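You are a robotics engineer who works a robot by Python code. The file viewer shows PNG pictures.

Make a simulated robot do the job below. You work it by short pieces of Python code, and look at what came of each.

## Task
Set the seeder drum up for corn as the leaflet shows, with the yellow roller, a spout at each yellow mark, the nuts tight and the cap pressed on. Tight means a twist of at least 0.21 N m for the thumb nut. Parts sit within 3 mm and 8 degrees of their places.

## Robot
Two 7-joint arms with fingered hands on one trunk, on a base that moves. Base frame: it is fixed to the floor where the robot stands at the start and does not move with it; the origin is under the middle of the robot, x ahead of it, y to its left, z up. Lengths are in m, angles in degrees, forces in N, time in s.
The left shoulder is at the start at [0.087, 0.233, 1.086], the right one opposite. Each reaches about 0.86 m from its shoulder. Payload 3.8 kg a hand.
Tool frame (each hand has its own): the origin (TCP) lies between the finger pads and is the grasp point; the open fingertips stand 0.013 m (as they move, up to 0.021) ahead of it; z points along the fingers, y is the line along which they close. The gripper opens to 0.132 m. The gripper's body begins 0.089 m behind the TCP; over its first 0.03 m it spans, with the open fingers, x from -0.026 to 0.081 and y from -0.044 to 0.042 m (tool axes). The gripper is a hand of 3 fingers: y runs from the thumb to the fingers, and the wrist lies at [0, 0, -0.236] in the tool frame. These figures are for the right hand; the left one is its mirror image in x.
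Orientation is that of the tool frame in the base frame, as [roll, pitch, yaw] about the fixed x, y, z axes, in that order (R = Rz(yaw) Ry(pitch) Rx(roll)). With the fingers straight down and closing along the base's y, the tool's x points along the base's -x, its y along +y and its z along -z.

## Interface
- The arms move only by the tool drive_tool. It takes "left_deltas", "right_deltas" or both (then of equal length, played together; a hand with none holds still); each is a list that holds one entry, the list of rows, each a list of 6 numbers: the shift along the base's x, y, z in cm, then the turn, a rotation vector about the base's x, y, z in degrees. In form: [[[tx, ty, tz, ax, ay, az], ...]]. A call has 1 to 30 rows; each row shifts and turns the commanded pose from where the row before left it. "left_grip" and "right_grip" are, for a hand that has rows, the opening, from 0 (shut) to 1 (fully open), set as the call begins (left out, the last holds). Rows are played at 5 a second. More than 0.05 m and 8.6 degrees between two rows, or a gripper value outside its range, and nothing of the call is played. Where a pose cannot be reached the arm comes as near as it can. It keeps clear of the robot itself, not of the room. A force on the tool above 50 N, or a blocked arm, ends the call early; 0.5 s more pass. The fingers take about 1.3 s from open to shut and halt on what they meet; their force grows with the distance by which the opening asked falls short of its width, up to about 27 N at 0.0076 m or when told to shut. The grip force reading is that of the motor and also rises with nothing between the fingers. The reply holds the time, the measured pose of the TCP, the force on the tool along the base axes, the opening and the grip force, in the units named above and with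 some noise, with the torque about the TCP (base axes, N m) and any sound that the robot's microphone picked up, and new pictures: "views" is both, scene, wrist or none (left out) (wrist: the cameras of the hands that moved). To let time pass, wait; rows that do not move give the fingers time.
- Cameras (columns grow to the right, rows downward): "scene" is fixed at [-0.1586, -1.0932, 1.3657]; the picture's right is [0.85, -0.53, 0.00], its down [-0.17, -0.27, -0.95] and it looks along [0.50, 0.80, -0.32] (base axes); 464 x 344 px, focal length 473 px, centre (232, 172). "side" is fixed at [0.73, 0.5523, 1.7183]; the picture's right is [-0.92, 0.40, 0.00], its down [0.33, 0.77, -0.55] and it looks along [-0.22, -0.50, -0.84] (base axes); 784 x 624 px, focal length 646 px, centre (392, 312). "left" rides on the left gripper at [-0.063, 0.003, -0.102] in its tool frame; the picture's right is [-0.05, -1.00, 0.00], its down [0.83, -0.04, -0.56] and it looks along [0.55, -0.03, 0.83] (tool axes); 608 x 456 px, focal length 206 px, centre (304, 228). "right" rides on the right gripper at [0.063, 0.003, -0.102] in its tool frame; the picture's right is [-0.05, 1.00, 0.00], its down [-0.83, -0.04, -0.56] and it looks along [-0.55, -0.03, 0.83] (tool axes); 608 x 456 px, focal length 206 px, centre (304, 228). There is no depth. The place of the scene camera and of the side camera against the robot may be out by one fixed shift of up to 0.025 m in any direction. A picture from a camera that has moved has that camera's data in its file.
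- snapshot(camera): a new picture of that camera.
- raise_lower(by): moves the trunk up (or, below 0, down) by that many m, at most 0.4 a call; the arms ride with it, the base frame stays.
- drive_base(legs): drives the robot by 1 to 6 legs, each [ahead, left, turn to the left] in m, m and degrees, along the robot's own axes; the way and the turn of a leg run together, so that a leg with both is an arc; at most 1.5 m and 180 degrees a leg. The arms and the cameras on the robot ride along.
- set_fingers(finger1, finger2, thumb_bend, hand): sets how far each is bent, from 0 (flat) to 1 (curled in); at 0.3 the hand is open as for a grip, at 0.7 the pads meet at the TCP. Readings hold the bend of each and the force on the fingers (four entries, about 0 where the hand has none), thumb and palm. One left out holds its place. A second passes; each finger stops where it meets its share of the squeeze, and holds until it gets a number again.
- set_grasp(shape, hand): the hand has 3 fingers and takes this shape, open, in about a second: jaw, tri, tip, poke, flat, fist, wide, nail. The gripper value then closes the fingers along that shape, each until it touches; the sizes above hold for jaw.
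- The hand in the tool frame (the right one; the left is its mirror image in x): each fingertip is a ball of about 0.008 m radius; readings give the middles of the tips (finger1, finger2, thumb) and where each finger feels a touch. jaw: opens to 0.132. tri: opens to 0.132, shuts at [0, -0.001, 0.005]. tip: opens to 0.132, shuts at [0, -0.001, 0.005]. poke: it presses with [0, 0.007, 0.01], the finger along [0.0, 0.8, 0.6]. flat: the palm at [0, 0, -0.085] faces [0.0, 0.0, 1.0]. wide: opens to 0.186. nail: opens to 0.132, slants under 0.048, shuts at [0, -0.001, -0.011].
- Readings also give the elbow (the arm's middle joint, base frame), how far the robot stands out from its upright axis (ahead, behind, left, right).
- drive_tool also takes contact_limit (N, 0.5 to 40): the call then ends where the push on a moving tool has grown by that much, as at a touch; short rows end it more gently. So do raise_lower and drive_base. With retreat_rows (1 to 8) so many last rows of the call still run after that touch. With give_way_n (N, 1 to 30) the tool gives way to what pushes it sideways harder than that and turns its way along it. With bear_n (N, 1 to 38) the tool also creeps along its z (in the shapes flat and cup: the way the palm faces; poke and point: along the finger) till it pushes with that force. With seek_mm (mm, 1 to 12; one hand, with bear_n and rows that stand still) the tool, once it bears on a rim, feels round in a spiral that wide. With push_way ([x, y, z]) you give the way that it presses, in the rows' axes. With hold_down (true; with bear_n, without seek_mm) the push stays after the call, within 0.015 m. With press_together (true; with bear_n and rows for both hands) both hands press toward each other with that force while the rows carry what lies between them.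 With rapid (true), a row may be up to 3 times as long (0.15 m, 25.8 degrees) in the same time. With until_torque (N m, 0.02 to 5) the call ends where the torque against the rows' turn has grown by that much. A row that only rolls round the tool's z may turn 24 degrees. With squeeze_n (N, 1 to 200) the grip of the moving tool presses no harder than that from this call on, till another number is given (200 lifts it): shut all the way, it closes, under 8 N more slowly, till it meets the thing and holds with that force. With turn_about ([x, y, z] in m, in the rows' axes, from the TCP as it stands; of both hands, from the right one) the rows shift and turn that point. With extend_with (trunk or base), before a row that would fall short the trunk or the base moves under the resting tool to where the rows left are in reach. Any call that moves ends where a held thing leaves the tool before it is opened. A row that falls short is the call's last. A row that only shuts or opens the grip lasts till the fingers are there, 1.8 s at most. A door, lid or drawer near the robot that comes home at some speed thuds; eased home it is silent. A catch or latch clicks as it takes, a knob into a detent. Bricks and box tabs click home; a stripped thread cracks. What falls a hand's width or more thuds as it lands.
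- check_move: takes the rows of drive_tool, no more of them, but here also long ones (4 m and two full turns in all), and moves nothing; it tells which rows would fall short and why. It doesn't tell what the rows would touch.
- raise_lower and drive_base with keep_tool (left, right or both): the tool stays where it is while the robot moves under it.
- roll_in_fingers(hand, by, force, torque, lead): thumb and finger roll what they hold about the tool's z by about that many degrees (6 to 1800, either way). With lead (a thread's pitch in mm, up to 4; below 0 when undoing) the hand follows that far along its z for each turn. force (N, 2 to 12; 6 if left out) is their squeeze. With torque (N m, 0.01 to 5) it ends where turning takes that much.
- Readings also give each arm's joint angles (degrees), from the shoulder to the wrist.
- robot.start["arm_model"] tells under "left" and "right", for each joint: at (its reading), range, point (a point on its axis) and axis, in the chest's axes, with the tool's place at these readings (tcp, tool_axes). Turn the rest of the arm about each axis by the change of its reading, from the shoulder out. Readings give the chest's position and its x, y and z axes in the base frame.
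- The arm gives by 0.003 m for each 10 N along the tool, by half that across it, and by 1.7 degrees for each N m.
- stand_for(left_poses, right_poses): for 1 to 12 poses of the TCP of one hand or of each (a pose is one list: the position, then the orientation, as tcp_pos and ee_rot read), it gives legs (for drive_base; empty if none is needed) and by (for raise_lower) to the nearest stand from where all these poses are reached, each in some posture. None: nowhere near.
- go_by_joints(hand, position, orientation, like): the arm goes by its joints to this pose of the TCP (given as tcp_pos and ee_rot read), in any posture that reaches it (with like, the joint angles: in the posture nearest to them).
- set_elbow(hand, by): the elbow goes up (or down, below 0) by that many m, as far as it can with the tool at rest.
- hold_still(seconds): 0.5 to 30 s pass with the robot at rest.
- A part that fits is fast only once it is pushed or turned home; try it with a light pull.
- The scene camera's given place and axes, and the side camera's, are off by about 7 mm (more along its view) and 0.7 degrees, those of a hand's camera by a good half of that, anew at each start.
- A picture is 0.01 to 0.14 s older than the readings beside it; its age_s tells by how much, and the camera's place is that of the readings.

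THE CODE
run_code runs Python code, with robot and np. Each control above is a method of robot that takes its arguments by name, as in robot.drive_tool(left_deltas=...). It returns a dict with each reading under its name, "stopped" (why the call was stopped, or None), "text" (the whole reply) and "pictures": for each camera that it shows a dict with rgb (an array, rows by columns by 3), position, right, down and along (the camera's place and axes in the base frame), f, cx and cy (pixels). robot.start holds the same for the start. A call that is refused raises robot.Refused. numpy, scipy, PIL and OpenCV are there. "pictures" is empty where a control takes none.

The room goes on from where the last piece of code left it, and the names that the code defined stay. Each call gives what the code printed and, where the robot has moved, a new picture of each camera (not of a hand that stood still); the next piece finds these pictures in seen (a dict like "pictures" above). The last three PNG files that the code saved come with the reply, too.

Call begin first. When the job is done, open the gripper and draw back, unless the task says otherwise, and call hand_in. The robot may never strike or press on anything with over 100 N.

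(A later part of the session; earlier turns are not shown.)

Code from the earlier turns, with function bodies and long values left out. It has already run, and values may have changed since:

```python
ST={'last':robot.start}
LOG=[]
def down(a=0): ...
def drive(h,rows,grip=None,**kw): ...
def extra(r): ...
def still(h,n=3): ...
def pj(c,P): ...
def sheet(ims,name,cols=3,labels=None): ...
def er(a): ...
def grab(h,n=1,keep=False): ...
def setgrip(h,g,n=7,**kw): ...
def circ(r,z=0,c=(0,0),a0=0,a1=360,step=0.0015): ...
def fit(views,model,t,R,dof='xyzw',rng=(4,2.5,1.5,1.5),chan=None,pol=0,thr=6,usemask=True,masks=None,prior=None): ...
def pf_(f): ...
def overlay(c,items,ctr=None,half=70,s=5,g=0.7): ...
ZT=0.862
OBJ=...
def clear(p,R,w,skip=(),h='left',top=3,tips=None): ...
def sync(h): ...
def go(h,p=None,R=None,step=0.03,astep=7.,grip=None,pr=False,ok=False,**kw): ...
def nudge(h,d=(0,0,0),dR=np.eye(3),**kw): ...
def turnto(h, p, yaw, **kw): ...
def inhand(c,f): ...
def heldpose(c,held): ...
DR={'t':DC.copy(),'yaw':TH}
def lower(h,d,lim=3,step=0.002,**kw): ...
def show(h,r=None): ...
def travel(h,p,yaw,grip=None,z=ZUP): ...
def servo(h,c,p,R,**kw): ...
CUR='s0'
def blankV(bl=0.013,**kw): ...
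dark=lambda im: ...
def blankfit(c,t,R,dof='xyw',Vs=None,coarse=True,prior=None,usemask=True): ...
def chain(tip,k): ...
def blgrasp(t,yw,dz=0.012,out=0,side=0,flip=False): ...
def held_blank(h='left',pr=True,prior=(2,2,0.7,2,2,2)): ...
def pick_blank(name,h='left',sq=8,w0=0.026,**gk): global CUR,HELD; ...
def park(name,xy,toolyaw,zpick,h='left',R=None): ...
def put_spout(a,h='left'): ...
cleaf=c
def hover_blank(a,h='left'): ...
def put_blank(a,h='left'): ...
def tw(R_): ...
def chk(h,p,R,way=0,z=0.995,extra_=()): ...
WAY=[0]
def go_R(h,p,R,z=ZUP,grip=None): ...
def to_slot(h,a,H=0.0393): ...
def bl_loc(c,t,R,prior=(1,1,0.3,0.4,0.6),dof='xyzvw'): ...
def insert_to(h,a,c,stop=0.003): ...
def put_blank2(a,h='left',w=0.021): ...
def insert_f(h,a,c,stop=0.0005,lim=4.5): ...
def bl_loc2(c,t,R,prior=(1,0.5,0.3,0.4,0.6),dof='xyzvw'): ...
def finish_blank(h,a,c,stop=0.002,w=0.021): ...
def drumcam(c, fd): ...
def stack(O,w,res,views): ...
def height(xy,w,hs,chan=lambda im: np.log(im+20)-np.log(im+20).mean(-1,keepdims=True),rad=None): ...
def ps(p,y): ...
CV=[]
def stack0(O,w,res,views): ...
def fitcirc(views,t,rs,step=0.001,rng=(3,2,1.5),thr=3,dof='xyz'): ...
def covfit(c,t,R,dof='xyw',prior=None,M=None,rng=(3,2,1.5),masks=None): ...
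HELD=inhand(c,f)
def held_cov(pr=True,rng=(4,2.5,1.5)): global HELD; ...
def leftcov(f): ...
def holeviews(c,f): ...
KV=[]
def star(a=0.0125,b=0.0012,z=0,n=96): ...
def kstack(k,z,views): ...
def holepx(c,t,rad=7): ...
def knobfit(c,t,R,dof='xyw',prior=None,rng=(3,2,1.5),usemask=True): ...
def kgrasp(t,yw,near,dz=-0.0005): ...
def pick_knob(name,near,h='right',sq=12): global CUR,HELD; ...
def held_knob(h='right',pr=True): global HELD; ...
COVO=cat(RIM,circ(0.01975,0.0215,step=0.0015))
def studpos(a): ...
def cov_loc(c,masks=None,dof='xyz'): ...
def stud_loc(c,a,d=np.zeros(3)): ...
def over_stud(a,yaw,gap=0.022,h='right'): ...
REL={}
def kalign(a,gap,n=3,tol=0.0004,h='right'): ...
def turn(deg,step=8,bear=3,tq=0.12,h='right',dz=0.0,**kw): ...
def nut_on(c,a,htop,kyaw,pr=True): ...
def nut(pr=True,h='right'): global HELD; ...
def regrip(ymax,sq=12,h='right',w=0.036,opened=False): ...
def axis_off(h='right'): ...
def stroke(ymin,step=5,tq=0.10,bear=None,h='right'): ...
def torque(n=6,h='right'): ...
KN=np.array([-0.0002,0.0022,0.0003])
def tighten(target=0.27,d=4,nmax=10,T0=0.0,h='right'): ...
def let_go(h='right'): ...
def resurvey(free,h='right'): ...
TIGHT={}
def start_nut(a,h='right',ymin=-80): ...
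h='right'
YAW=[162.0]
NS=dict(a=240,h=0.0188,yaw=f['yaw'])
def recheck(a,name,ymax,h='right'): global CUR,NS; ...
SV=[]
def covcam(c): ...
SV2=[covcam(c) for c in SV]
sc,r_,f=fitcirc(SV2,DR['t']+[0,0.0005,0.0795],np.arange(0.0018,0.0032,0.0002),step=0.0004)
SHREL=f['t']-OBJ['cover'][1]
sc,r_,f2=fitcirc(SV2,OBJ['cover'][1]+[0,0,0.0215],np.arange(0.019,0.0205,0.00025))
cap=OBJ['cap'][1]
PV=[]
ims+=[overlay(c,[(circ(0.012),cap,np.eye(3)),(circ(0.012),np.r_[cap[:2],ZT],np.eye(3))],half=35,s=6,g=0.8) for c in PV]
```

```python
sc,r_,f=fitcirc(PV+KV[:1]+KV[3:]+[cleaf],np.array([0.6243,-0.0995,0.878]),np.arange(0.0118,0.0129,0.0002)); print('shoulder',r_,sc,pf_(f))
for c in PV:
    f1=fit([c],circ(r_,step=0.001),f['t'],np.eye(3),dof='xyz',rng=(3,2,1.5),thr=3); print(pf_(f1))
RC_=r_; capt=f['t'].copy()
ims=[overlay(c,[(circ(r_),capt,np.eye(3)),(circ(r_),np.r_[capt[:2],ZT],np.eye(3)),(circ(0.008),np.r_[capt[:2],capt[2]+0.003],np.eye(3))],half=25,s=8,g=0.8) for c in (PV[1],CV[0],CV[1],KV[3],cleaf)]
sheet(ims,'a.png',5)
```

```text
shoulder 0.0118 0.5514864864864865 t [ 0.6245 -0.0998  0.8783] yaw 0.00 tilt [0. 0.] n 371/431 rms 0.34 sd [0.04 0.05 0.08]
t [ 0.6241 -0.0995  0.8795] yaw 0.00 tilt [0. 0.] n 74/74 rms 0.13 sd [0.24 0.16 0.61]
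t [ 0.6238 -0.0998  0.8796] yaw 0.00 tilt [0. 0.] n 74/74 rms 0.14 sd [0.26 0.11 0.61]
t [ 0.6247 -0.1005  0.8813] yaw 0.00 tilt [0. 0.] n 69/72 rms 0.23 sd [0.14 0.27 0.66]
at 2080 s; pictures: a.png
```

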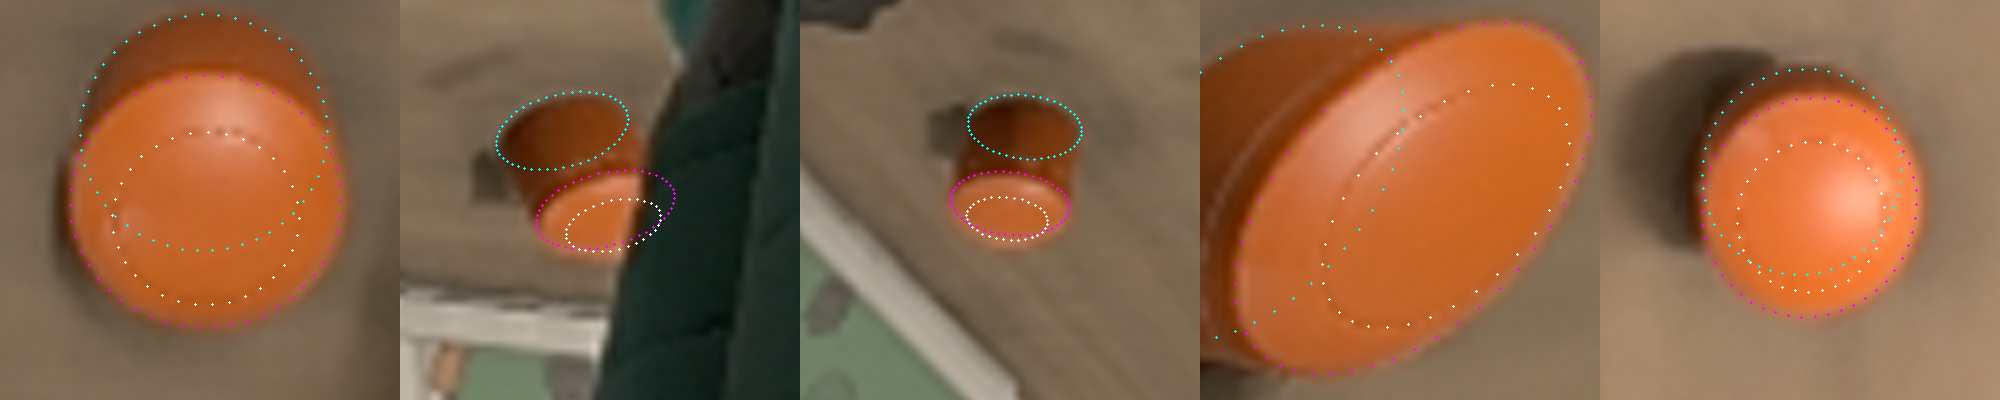

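```python
CAPM=circ(0.012,step=0.0008); CH=0.0165
def capfit(c,t,dof='xy',usemask=False,rng=(4,2.5,1.5)):
    f=fit([c],CAPM,t,np.eye(3),dof=dof,rng=rng,thr=3,usemask=usemask); f['M']=CAPM; return f
def held_cap(pr=True,h='right'):
    global HELD
    c=grab(h); t,R=heldpose(c,HELD); f=capfit(c,t); c['fit']=f
    if f['n']>50: HELD=inhand(c,f)
    if pr: print(' held',pf_(f),(inhand(c,f)[0]*1000).round(1),ST['last'][h+'_mean force'],ST['last'][h+'_finger forces'])
    return c,f
CUR='cap'; capt[2]=ZT+CH; R=down(6); off=np.array([0,0.0027,0.0])
turnto(h,capt-R@off+[0,0,0.03],6,grip=0.036/0.132); go(h,capt-R@off+[0,0,0.02],step=0.01)
c=grab(h); f=capfit(c,capt); print(pf_(f)); r=servo(h,c,f['t']-R@off,R,step=0.003,contact_limit=3); assert not r['stopped']
c=grab(h); f=capfit(c,f['t']); e=f['t']-R@off-c['pf']; print(pf_(f),(e*1000).round(1))
if np.linalg.norm(e)>0.0008: nudge(h,e*0.85); c=grab(h); f=capfit(c,f['t'])
HELD=inhand(c,f); print(HELD[0],pf_(capfit(c,f['t'],dof='xyz')))
r=drive(h,[[0]*6]*7,0.0,squeeze_n=10); show(h); print(r.get(h+'_touch'),r[h+'_fingertips'],r[h+'_finger forces'])
c,f=held_cap(); im0=overlay(c,[(CAPM,f['t'],np.eye(3)),(CAPM,f['t']-[0,0,CH],np.eye(3))],ctr=(308,215),half=50,s=6)
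nudge(h,[0,0,0.04],step=0.008); c,f=held_cap()
sheet([im0,overlay(c,[(CAPM,f['t'],np.eye(3)),(CAPM,f['t']-[0,0,CH],np.eye(3))],ctr=(308,215),half=50,s=6)],'a.png',2)
```

```text
t [ 0.626  -0.0995  0.8785] yaw 0.00 tilt [0. 0.] n 94/94 rms 0.24 sd [0.08 0.07]
t [ 0.6256 -0.0997  0.8785] yaw 0.00 tilt [0. 0.] n 90/94 rms 0.22 sd [0.07 0.06] [ 0.4 -0.4  0.8]
[-0.0001  0.0031 -0.0008] t [ 0.6254 -0.0997  0.8777] yaw 0.00 tilt [0. 0.] n 94/94 rms 0.22 sd [0.21 0.07 0.36]
z 0.8774 yaw 6.1 F [-0.02, -0.16, 0.22] T [0.05, 0.0, 0.01] w 0.0156 g 9.9 q7 -37.1  
[[0.008, 0.0094, 0.0051], [-0.0065, 0.0089, 0.005], [0.0011, -0.0113, 0.0045]] [[0.0121, 0.0148, 0.0052], [-0.0118, 0.0145, 0.0049], [0.0, -0.018, 0.0035]] [4.5, 4.7, 0.0, 0.0, 9.0, 0.1]
 held t [ 0.6247 -0.1012  0.8785] yaw 0.00 tilt [0. 0.] n 92/94 rms 0.34 sd [0.08 0.07] [ 0.4  1.7 -0.8] [-0.48, 0.33, -0.62] [4.6, 4.7, 0.0, 0.0, 9.1, 0.0]
 held t [ 0.6247 -0.1016  0.9195] yaw 0.00 tilt [0. 0.] n 81/93 rms 0.33 sd [0.08 0.07] [ 0.5  1.7 -0.8] [0.06, -0.14, -0.18] [4.6, 4.6, 0.0, 0.0, 9.0, 0.0]
at 2092 s; pictures: scene, right, side, a.png
```

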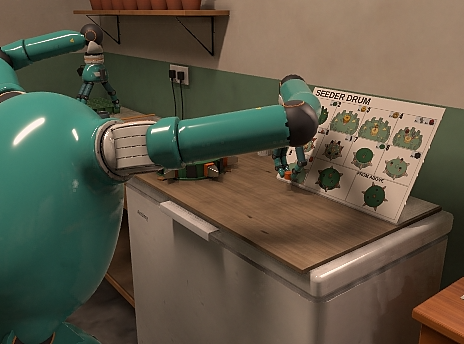

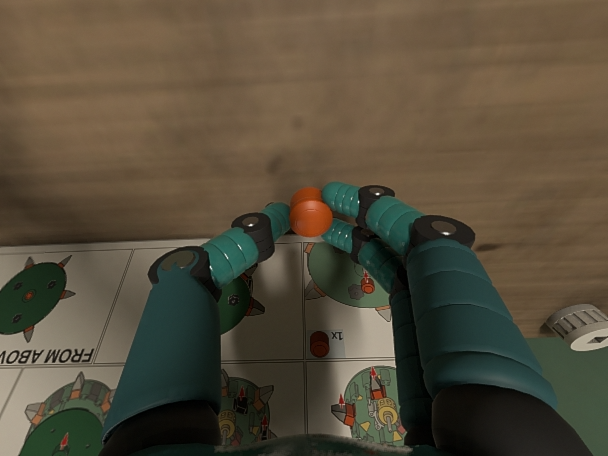

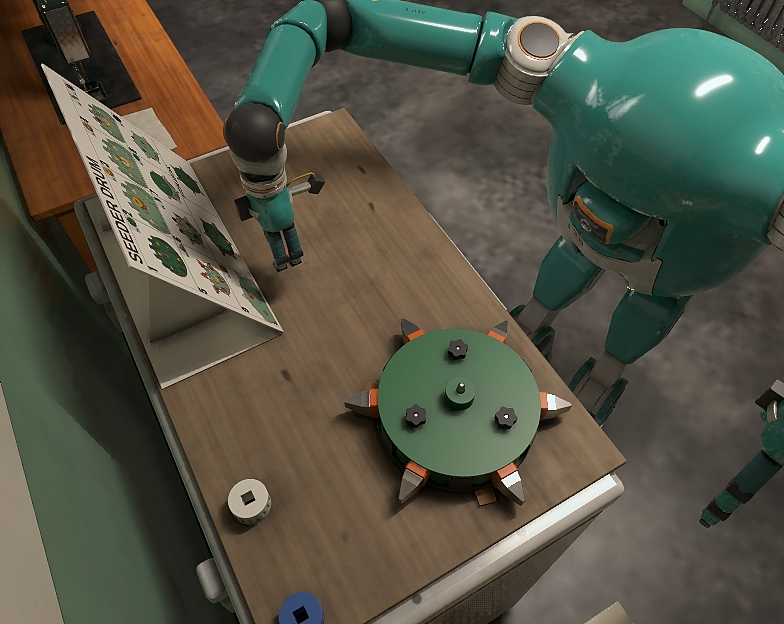

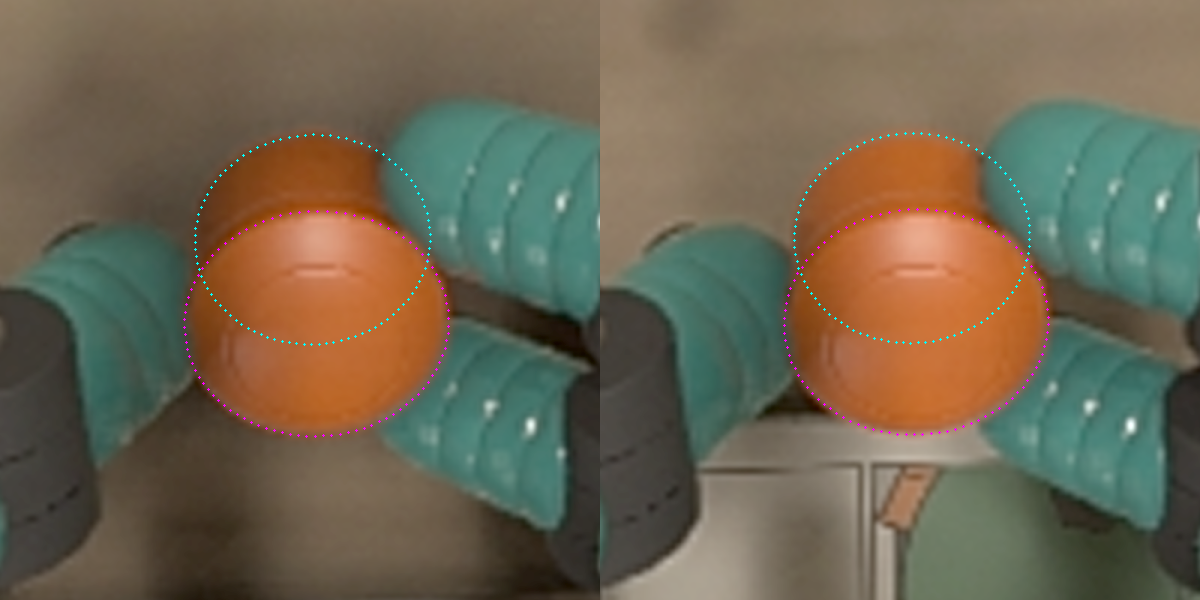

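```python
R=down(110); T=OBJ['cover'][1]+SHREL+[0.0007,-0.0008,CH+0.012]; p=T-R@HELD[0]
t_=chk(h,p,R,way=1,z=1.01); assert 'every row' in t_,t_
go(h,[0.59,-0.09,0.98]); WAY[0]=1; go_R(h,p,R,z=1.01); go(h,p,R,step=0.012)
sync('left'); go('left',[0.41,0.395,1.04]); go('left',[0.41,0.395,0.955],step=0.015)
def capalign(gap,n=3,tol=0.0004):
    for i in range(n+1):
        c,f=held_cap(pr=False); fc=cov_loc(c); S=fc['t']+SHREL; b=f['t']-[0,0,CH]; e=S+[0,0,gap]-b
        print('  e',(e*1000).round(1),'bottom over hub %.1f'%((b[2]-fc['t'][2]-0.0215)*1000),'cover d',((fc['t']-OBJ['cover'][1])*1000).round(1),fc['n'],'held',(HELD[0]*1000).round(1),f['n'],'F',ST['last'][h+'_mean force'],'tilt',np.degrees(c['Rf'][:2,2]).round(1))
        if i==n or (np.linalg.norm(e[:2])<tol and abs(e[2])<0.0012): break
        nudge(h,e*(1 if np.linalg.norm(e)>0.001 else 0.8),step=0.008)
    c['e']=e; c['fc']=fc; return c
c=capalign(0.003); f=c['fit']
def sideview(half=36,s=10):
    cl=grab('left'); O=OBJ['cover'][1]+[0,0,0.035]
    return np.ascontiguousarray(overlay(cl,[],ctr=pj(cl,O),half=half,s=s,g=0.6)[::-1,::-1])
sheet([overlay(c,[(CAPM,f['t'],np.eye(3)),(CAPM,f['t']-[0,0,CH],np.eye(3)),(COVO,c['fc']['t'],np.eye(3))],ctr=(308,205),half=60,s=6),sideview()],'a.png',2)
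```

```text
e [ 1.  -1.2 -9.7] bottom over hub 26.9 cover d [ 0.8 -0.8  0.1] 172 held [ 0.3  1.7 -0.8] 90 F [0.18, 0.21, 0.19] tilt [0.  0.1]
  e [ 0.1  0.9 -0.3] bottom over hub 17.4 cover d [ 1.2 -0.6 -0.6] 165 held [ 0.2  1.8 -0.8] 73 F [0.22, 0.35, -0.08] tilt [0.  0.2]
  e [-0.1 -0.2 -0.3] bottom over hub 17.4 cover d [ 1.6 -1.1 -0.2] 163 held [ 0.3  1.8 -0.8] 72 F [0.07, -0.18, 0.1] tilt [0.1 0.1]
at 2105 s; pictures: scene, right, left, side, a.png
```

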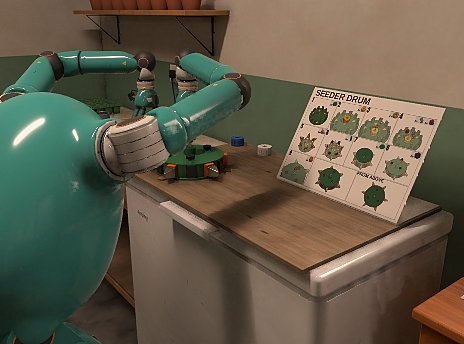

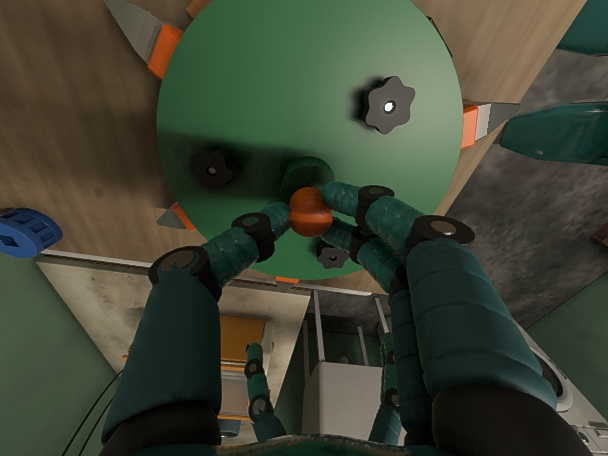

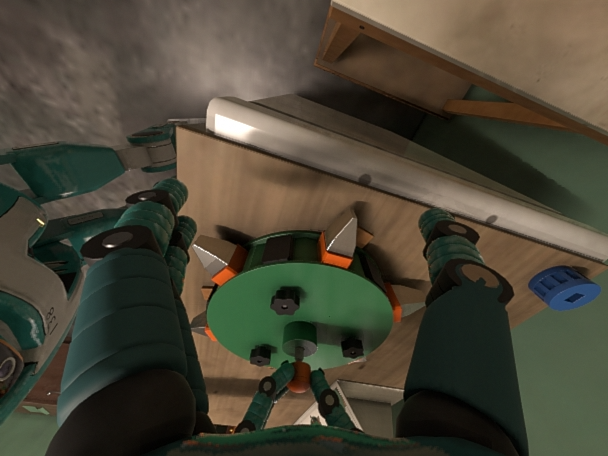

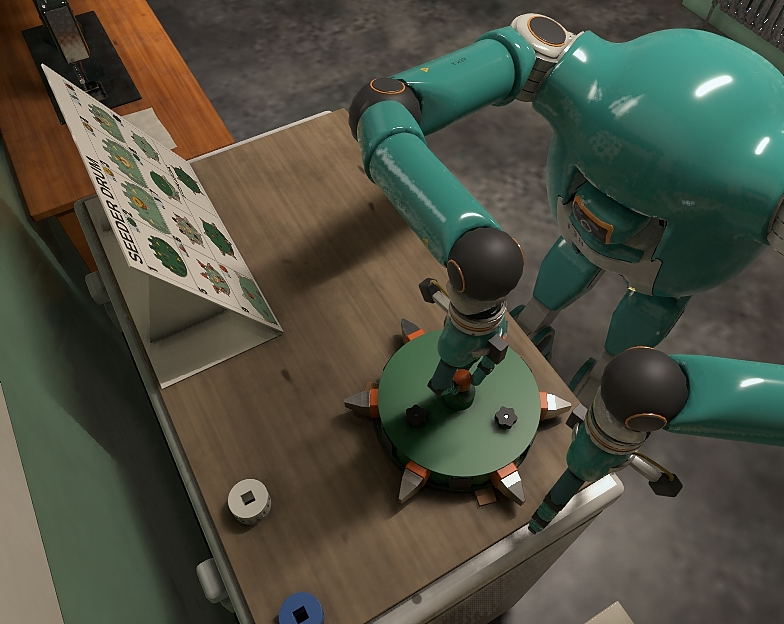

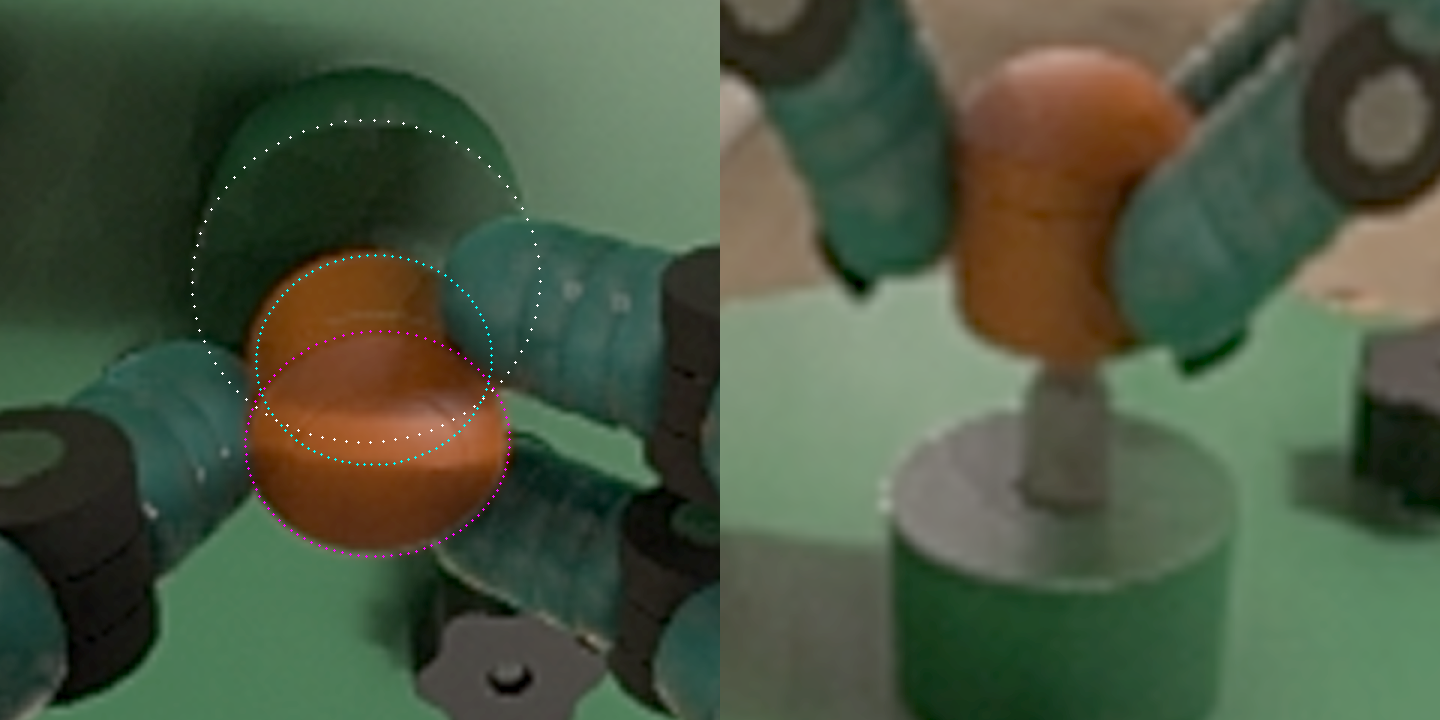

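```python
r=nudge(h,[0,0,-0.017],step=0.001,contact_limit=4); print({k:v for k,v in extra(r).items() if 'touch' not in k})
c=capalign(0,n=0); f=c['fit']
sheet([overlay(c,[(CAPM,f['t'],np.eye(3)),(CAPM,f['t']-[0,0,CH],np.eye(3)),(COVO,c['fc']['t'],np.eye(3))],ctr=(308,205),half=60,s=6),sideview()],'a.png',2)
```

```text
{}
  e [ 0.2  0.2 12.8] bottom over hub 1.4 cover d [ 1.4 -1.5 -0.5] 146 held [ 0.5  1.2 -0.8] 78 F [-0.12, 0.5, 0.19] tilt [0.1 0.1]
at 2110 s; pictures: scene, right, side, a.png
```

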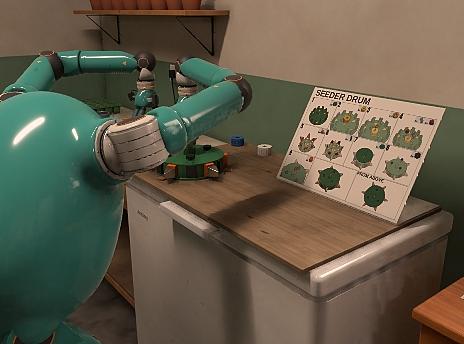

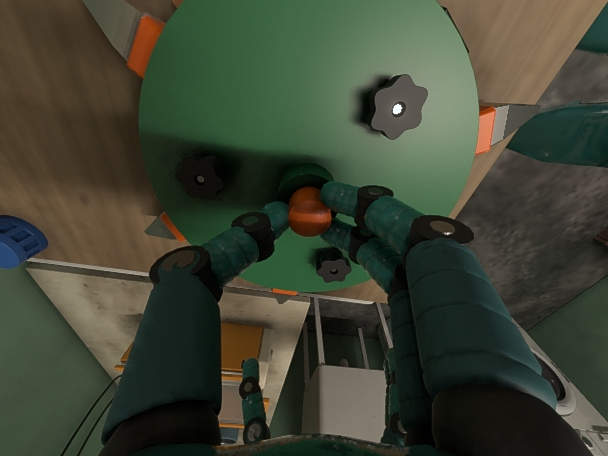

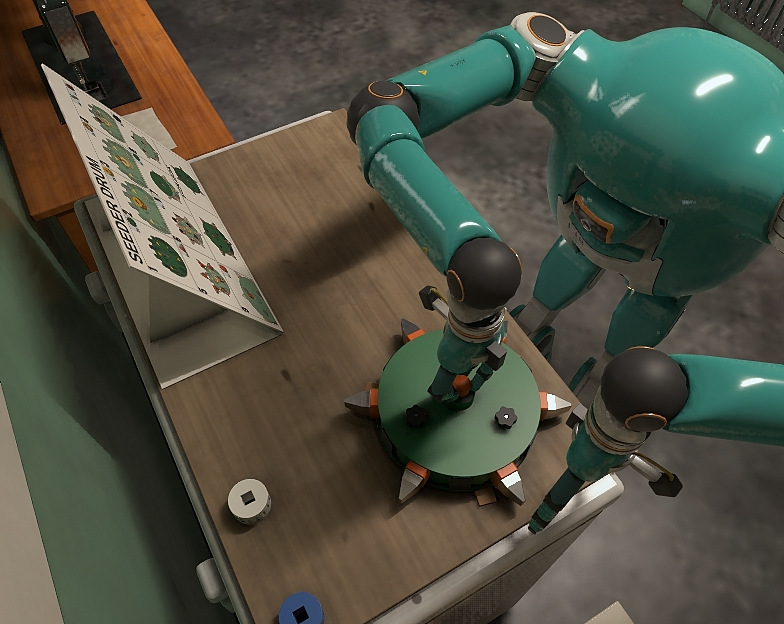

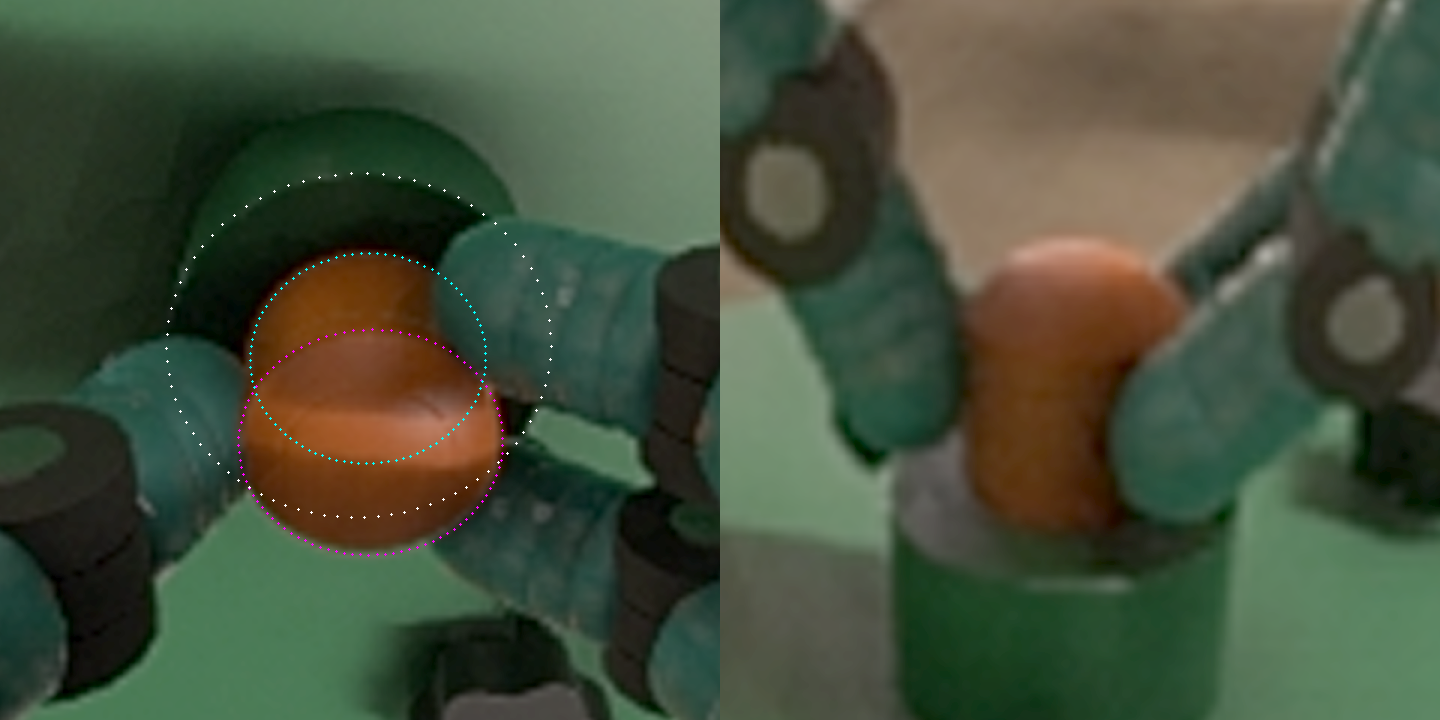

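```python
r=nudge(h,[0,0,-0.003],step=0.0005,contact_limit=4); print({k:v for k,v in extra(r).items() if 'touch' not in k})
c=capalign(0,n=0); f=c['fit']; print(ST['last'].get('right_touch'))
setgrip(h,0.036/0.132,4); sync(h); nudge(h,[0,0,0.025],step=0.008)
def cap_on(pr=True):
    c=grab(h); fc=cov_loc(c); ax=fc['t']+np.r_[SHREL[:2],0]
    f=fit([c],CAPM,ax+[0,0,0.0215+0.0175],np.eye(3),dof='xyz',rng=(4,2.5,1.5),thr=3,prior=[0.4,0.4,5],usemask=False); f['M']=CAPM
    print(' cap shoulder over hub %.1f'%((f['t'][2]-fc['t'][2]-0.0215)*1000),'off',((f['t']-ax)[:2]*1000).round(1),f['n'],f['N']); c['fit']=f; c['fc']=fc; return c
c=cap_on(); f=c['fit']; cl_before=grab('left'); sv0=sideview()
sheet([overlay(c,[(CAPM,f['t'],np.eye(3)),(CAPM,f['t']-[0,0,CH],np.eye(3)),(COVO,c['fc']['t'],np.eye(3))],ctr=(308,185),half=60,s=6),sv0],'a.png',2)
```

```text
[right] [0.4804, 0.2266, 0.9531] z 0.9531 yaw 109.9 F [0.2, 0.0, 0.9] T [-0.01, 0.01, 0.02] w 0.0143 g 10.2 q7 -107.1 stopped in row 5 (right hand): the force on the tool changed by as much as was asked; the commanded pose now l 
{'stopped in row 5 (right hand)': "the force on the tool changed by as much as was asked; the commanded pose now lies on the row's line, as far along as the tool got"}
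  e [ 0.3  0.1 13.2] bottom over hub 0.9 cover d [ 1.5 -2.  -0.2] 143 held [ 0.5  1.3 -0.8] 83 F [0.41, 0.4, 0.96] tilt [0.1 0.1]
[[0.009, 0.0099, 0.0046], [-0.0078, 0.0098, 0.0053], [0.0007, -0.0112, 0.004]]
 cap shoulder over hub 16.4 off [-0.1  0. ] 74 90
at 2117 s; pictures: scene, right, side, a.png
```

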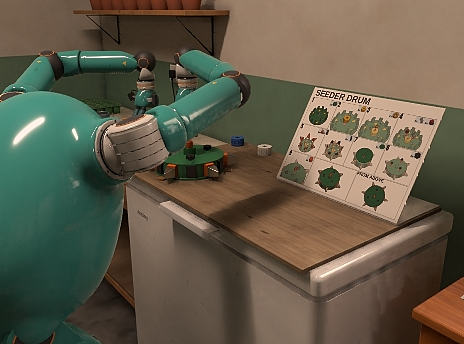

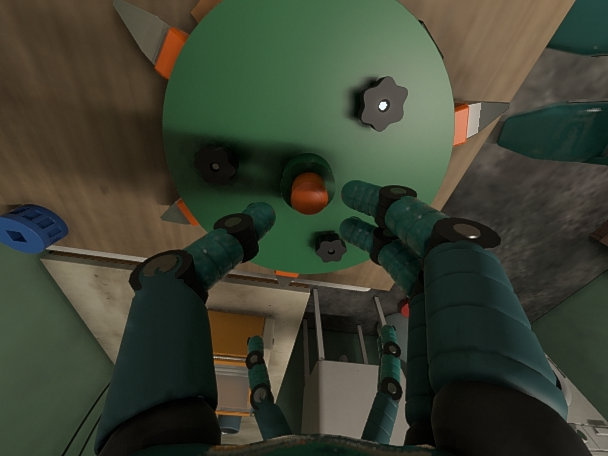

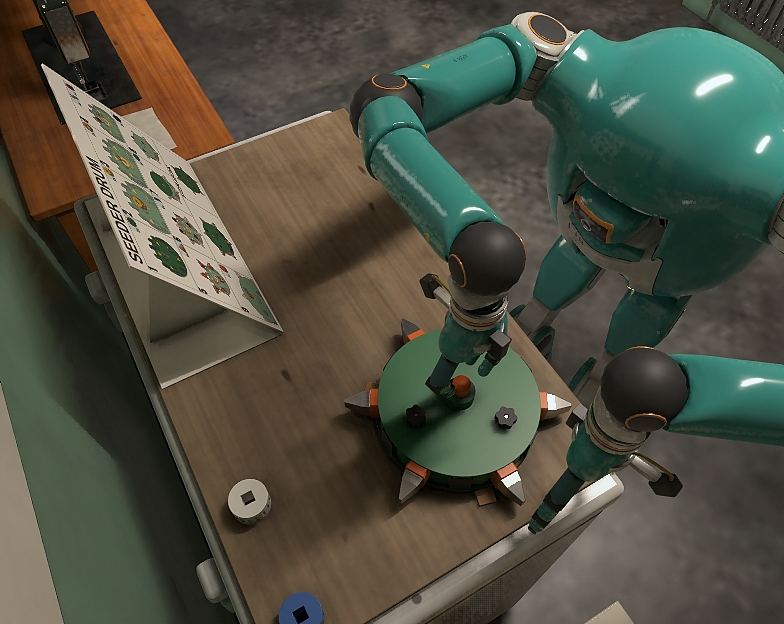

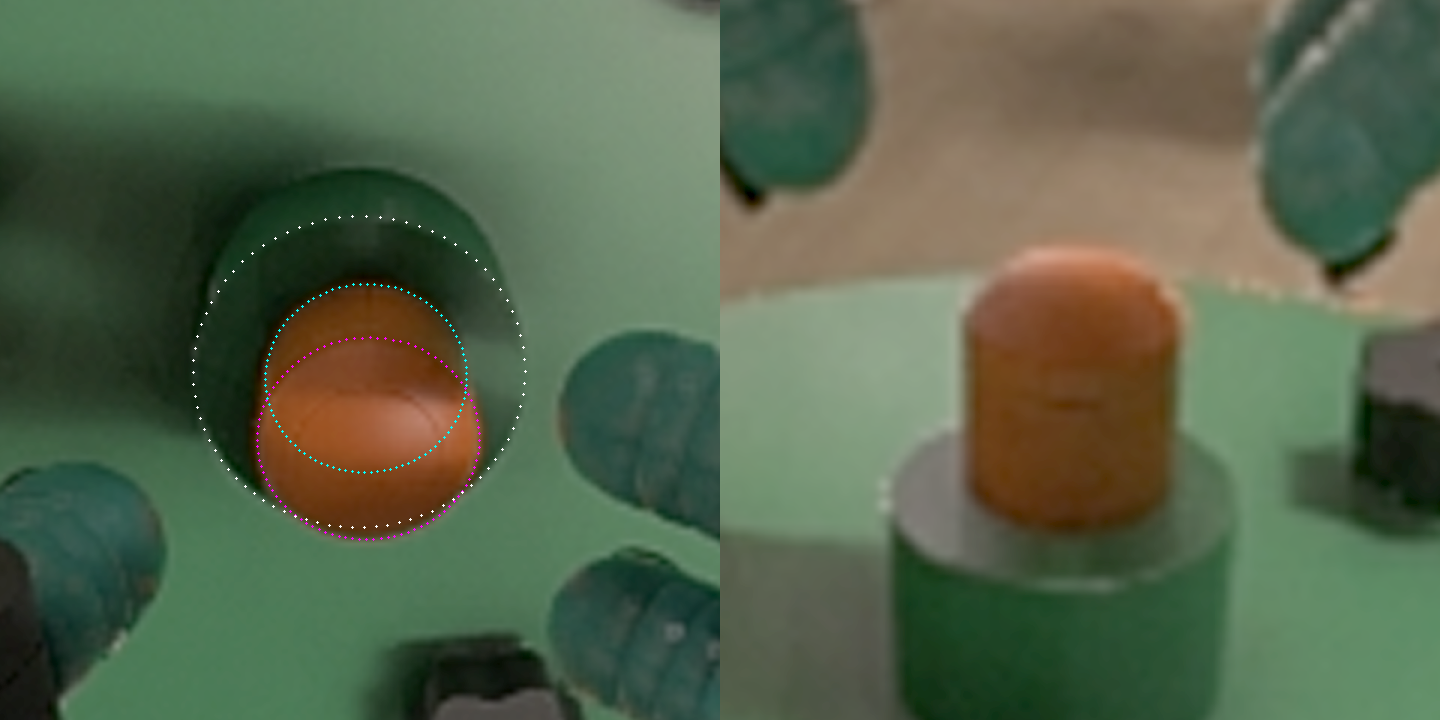

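```python
setgrip(h,0.0,6,squeeze_n=20); sync(h); tips=np.array(ST['last']['right_fingertips']); print(tips,ST['last']['right_finger forces'])
A=2*(tips[1:,:2]-tips[0,:2]); b=(tips[1:,:2]**2).sum(1)-(tips[0,:2]**2).sum(); cc=np.linalg.solve(A,b); print('tripod centre',cc)
c=grab(h); fc=cov_loc(c); ax=fc['t']+np.r_[SHREL[:2],0.0215+0.0195]
p=ax+[0,0,0.0138+0.002]-c['Rf']@np.r_[cc,0]; servo(h,c,p,c['Rf'],step=0.004,contact_limit=3)
c=grab(h); fc=cov_loc(c); print('off',((fc['t']+SHREL-(c['pf']+c['Rf']@np.r_[cc,0]))*1000).round(1))
r=lower(h,0.008,3,0.001); still(h,1); show(h); print(ST['last'].get('right_touch'),ST['last']['right_finger forces'])
def ex(r): return {k:v for k,v in extra(r).items() if 'touch' not in k and 'left' not in k}
ims=[sideview()]
for b_ in (8,15):
    r=drive(h,[[0]*6]*12,bear_n=b_); sync(h); show(h); print(b_,ex(r),r['right_fingertips'],r['right_finger forces']); ims.append(sideview())
sheet(ims,'a.png',3)
```

```text
[[ 0.0123  0.0028  0.0041]
 [-0.0127  0.0021  0.004 ]
 [-0.0004 -0.0008  0.0017]] [0.1, 0.0, 0.1, 0.0, 0.0, 0.0]
tripod centre [-0.0008  0.0249]
off [  0.3   0.9 -21.2]
z 0.9627 yaw 109.9 F [-0.26, 0.36, -0.02] T [0.02, 0.02, -0.04] w 0.0001 g 20.5 q7 -112.3  
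None [0.0, 0.0, 0.0, 0.1, 0.0, 0.1]
z 0.9567 yaw 109.9 F [0.83, 0.47, 5.98] T [-0.05, 0.13, 0.01] w 0.0001 g 19.8 q7 -112.3  
8 {'right_mean force': [0.83, 0.47, 5.98]} [[0.0123, 0.0028, 0.0041], [-0.0119, 0.0031, 0.0028], [-0.0004, -0.0008, 0.0017]] [0.0, 0.1, 0.0, 0.0, 0.0, 0.0]
z 0.9541 yaw 109.8 F [2.18, 0.79, 14.12] T [-0.06, 0.24, -0.04] w 0.0001 g 20.1 q7 -112.2  
15 {'right_mean force': [2.18, 0.79, 14.12]} [[0.0116, 0.0009, 0.0039], [-0.0114, 0.0013, 0.0035], [-0.0004, -0.0008, 0.0017]] [0.0, 0.0, 0.0, 0.0, 0.1, 0.0]
at 2133 s; pictures: scene, right, side
```

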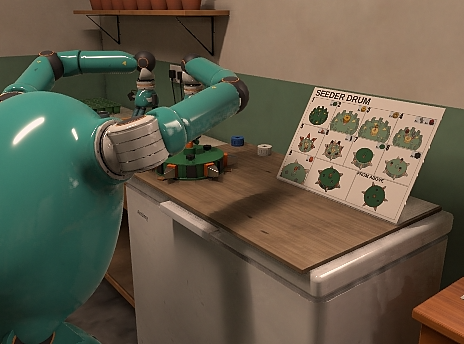

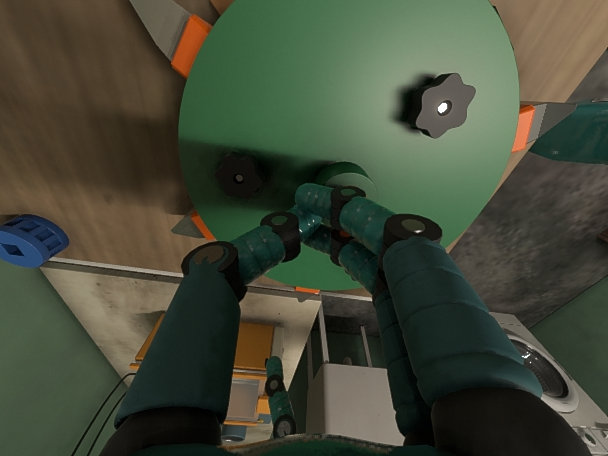

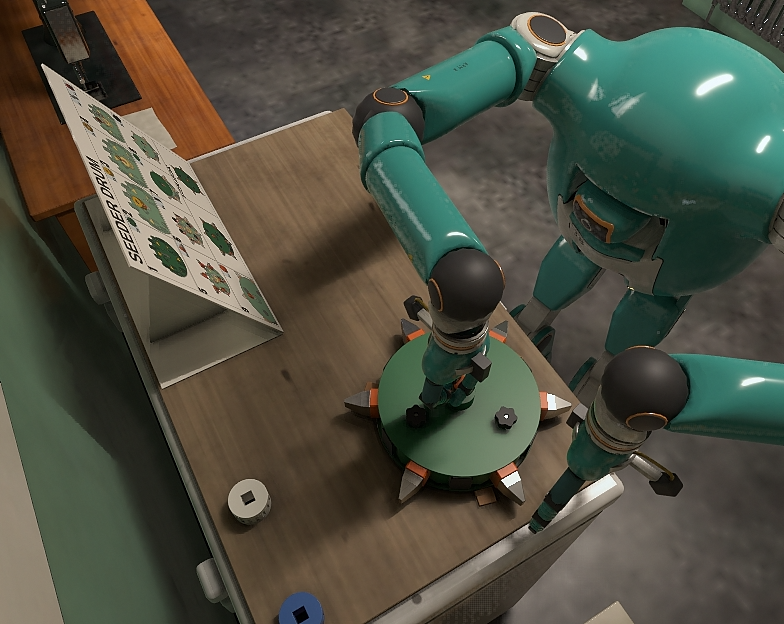

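```python
im_p=sideview()
nudge(h,[0,0,0.03],step=0.006); setgrip(h,0.04/0.132,4); sync(h)
go(h,np.r_[(OBJ['cover'][1]+SHREL)[:2]+[0.001,-0.001],0.98]); c=cap_on(); f=c['fit']
sheet([im_p,overlay(c,[(CAPM,f['t'],np.eye(3)),(CAPM,f['t']-[0,0,CH],np.eye(3)),(COVO,c['fc']['t'],np.eye(3))],ctr=(308,185),half=60,s=6),sv0,sideview()],'a.png',2)
print([ (l.get('sound') if isinstance(l,dict) else None) for l in LOG[-3:]], type(LOG[-1]))
setgrip(h,0.003/0.132,5); print(ST['last']['right_fingertips'],ST['last']['right_width'])
```

```text
cap shoulder over hub 16.2 off [0.  0.2] 78 90
[None, None, None] <class 'dict'>
[[0.0121, 0.0101, 0.0048], [-0.0115, 0.0103, 0.0055], [0.0002, -0.01, 0.0049]] 0.0018
at 2143 s; pictures: scene, right, side, a.png
```

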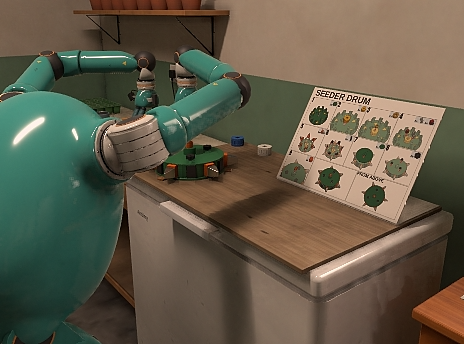

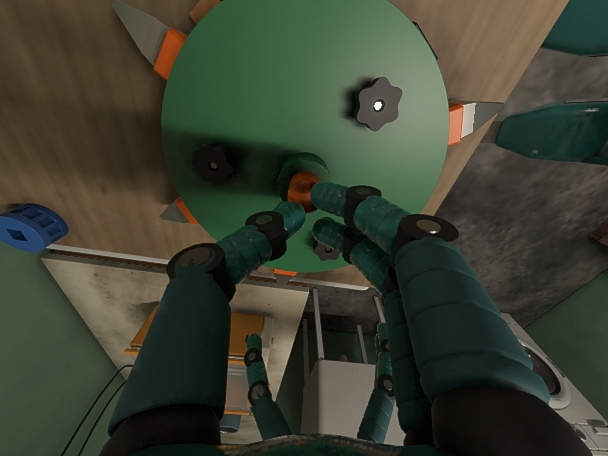

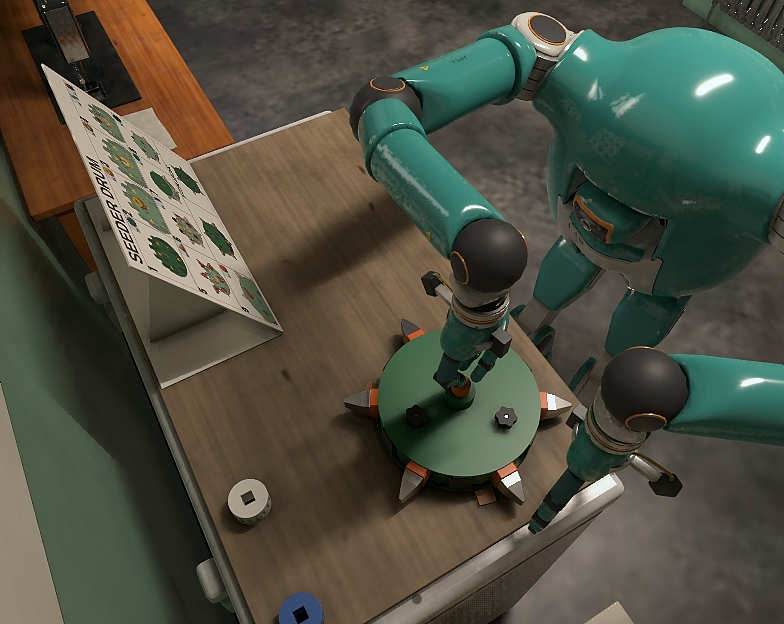

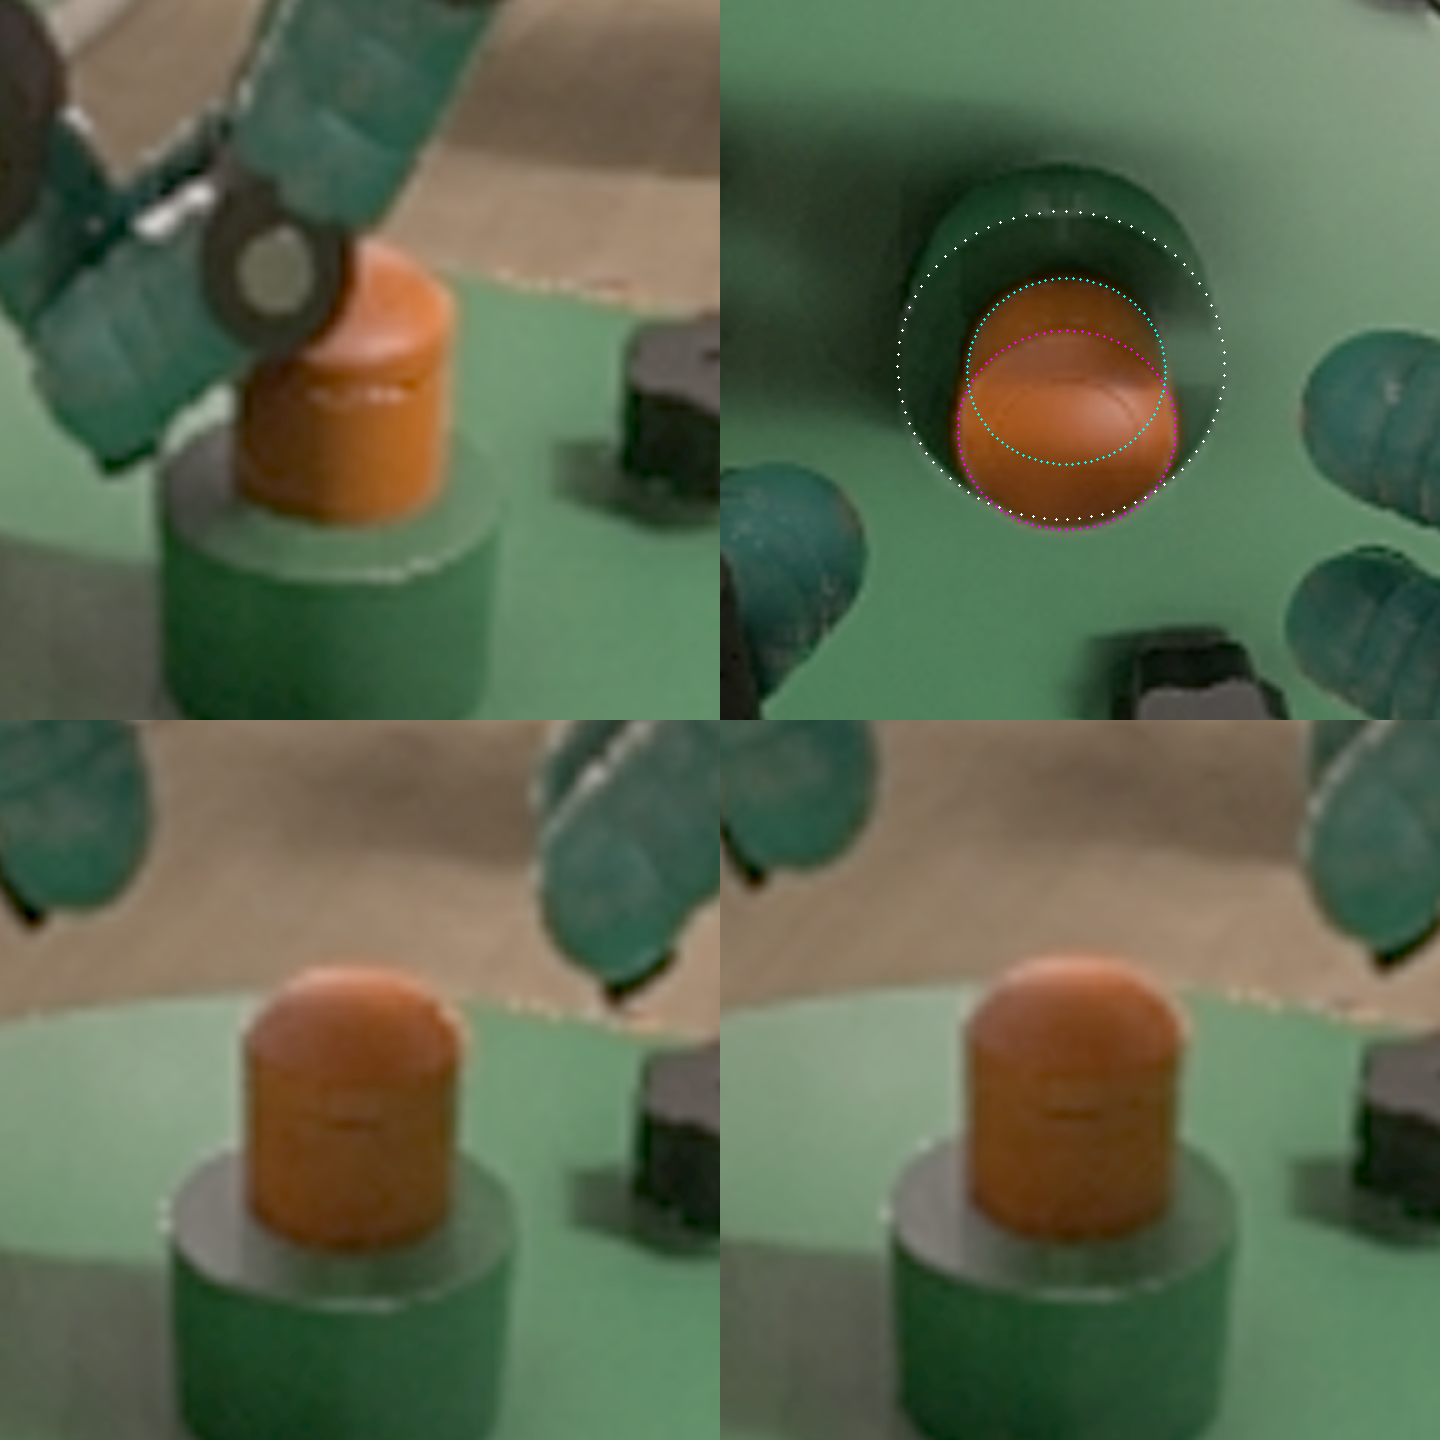

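```python
setgrip(h,0.0,5,squeeze_n=20); sync(h); tips=np.array(ST['last']['right_fingertips']); cc=tips[:,:2].mean(0); print(tips,cc); assert np.linalg.norm(cc)<0.005
for i in range(2):
    c=grab(h); fc=cov_loc(c); ax=fc['t']+np.r_[SHREL[:2],0.0215+0.0195]
    p=ax+[0,0,0.0138+0.002]-c['Rf']@np.r_[cc,0]; print(((p-c['pf'])*1000).round(1))
    if np.linalg.norm(p-c['pf'])>0.0008: servo(h,c,p,c['Rf'],step=0.004)
r=lower(h,0.008,3,0.001); still(h,1); show(h); print(ST['last'].get('right_touch'),ST['last']['right_finger forces'])
ims=[sideview()]
for b_ in (8,15,25):
    r=drive(h,[[0]*6]*14,bear_n=b_); sync(h); show(h); print(b_,ex(r),r['right_fingertips'],r['right_finger forces'],r['text'].split('\n')[-1][:200]); ims.append(sideview())
    if np.linalg.norm(r['right_mean force'][:2])>8: break
nudge(h,[0,0,0.02],step=0.004)
sheet(ims,'a.png',2)
```

```text
[[ 0.012   0.0015  0.0045]
 [-0.0114  0.0016  0.0046]
 [-0.0002 -0.0015  0.0017]] [0.0001 0.0005]
[ 1.3  0.1 -8.6]
[0.5 0.6 0.3]
 [right] [0.4786, 0.2255, 0.9698] z 0.9698 yaw 109.7 F [-0.4, -0.5, 0.8] T [-0.01, -0.02, -0.03] w 0.0001 g 19.8 q7 -107.3 stopped in row 5 (right hand): the force on the tool changed by as much as was asked; the commanded pose now l 
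z 0.9699 yaw 109.7 F [0.23, 0.05, 0.54] T [0.01, -0.05, -0.02] w 0.0001 g 20.0 q7 -107.3  
None [0.1, 0.0, 0.0, 0.0, 0.1, 0.0]
z 0.9695 yaw 109.7 F [0.63, -0.52, 7.72] T [0.01, -0.02, 0.0] w 0.0001 g 19.7 q7 -107.2  
8 {'right_mean force': [0.63, -0.52, 7.72]} [[0.012, 0.0015, 0.0045], [-0.0114, 0.0016, 0.0046], [-0.0002, -0.0015, 0.0017]] [0.0, 0.0, 0.0, 0.0, 0.1, 0.1] chest axes: [[0.8295, 0.3372, -0.4453], [-0.3765, 0.9264, 0.0001], [0.4125, 0.1676, 0.8954]]
z 0.9693 yaw 109.8 F [0.39, -0.83, 14.68] T [-0.02, -0.04, 0.0] w 0.0001 g 20.0 q7 -107.0  
15 {'right_mean force': [0.39, -0.83, 14.68]} [[0.012, 0.0015, 0.0045], [-0.0114, 0.0016, 0.0046], [0.0003, -0.0012, 0.0025]] [0.1, 0.1, 0.1, 0.0, 0.1, 0.1] chest axes: [[0.8297, 0.3373, -0.4447], [-0.3765, 0.9264, 0.0002], [0.412, 0.1673, 0.8957]]
z 0.9693 yaw 109.8 F [1.44, -1.27, 24.21] T [-0.02, -0.03, 0.01] w 0.0001 g 20.0 q7 -106.9  
25 {'right_mean force': [1.44, -1.27, 24.21]} [[0.012, 0.0015, 0.0045], [-0.0114, 0.0016, 0.0046], [0.0003, -0.0012, 0.0025]] [0.0, 0.1, 0.0, 0.0, 28.7, 0.0] chest axes: [[0.8299, 0.3374, -0.4443], [-0.3765, 0.9264, 0.0002], [0.4117, 0.1671, 0.8959]]
at 2163 s; pictures: scene, right, side, a.png
```

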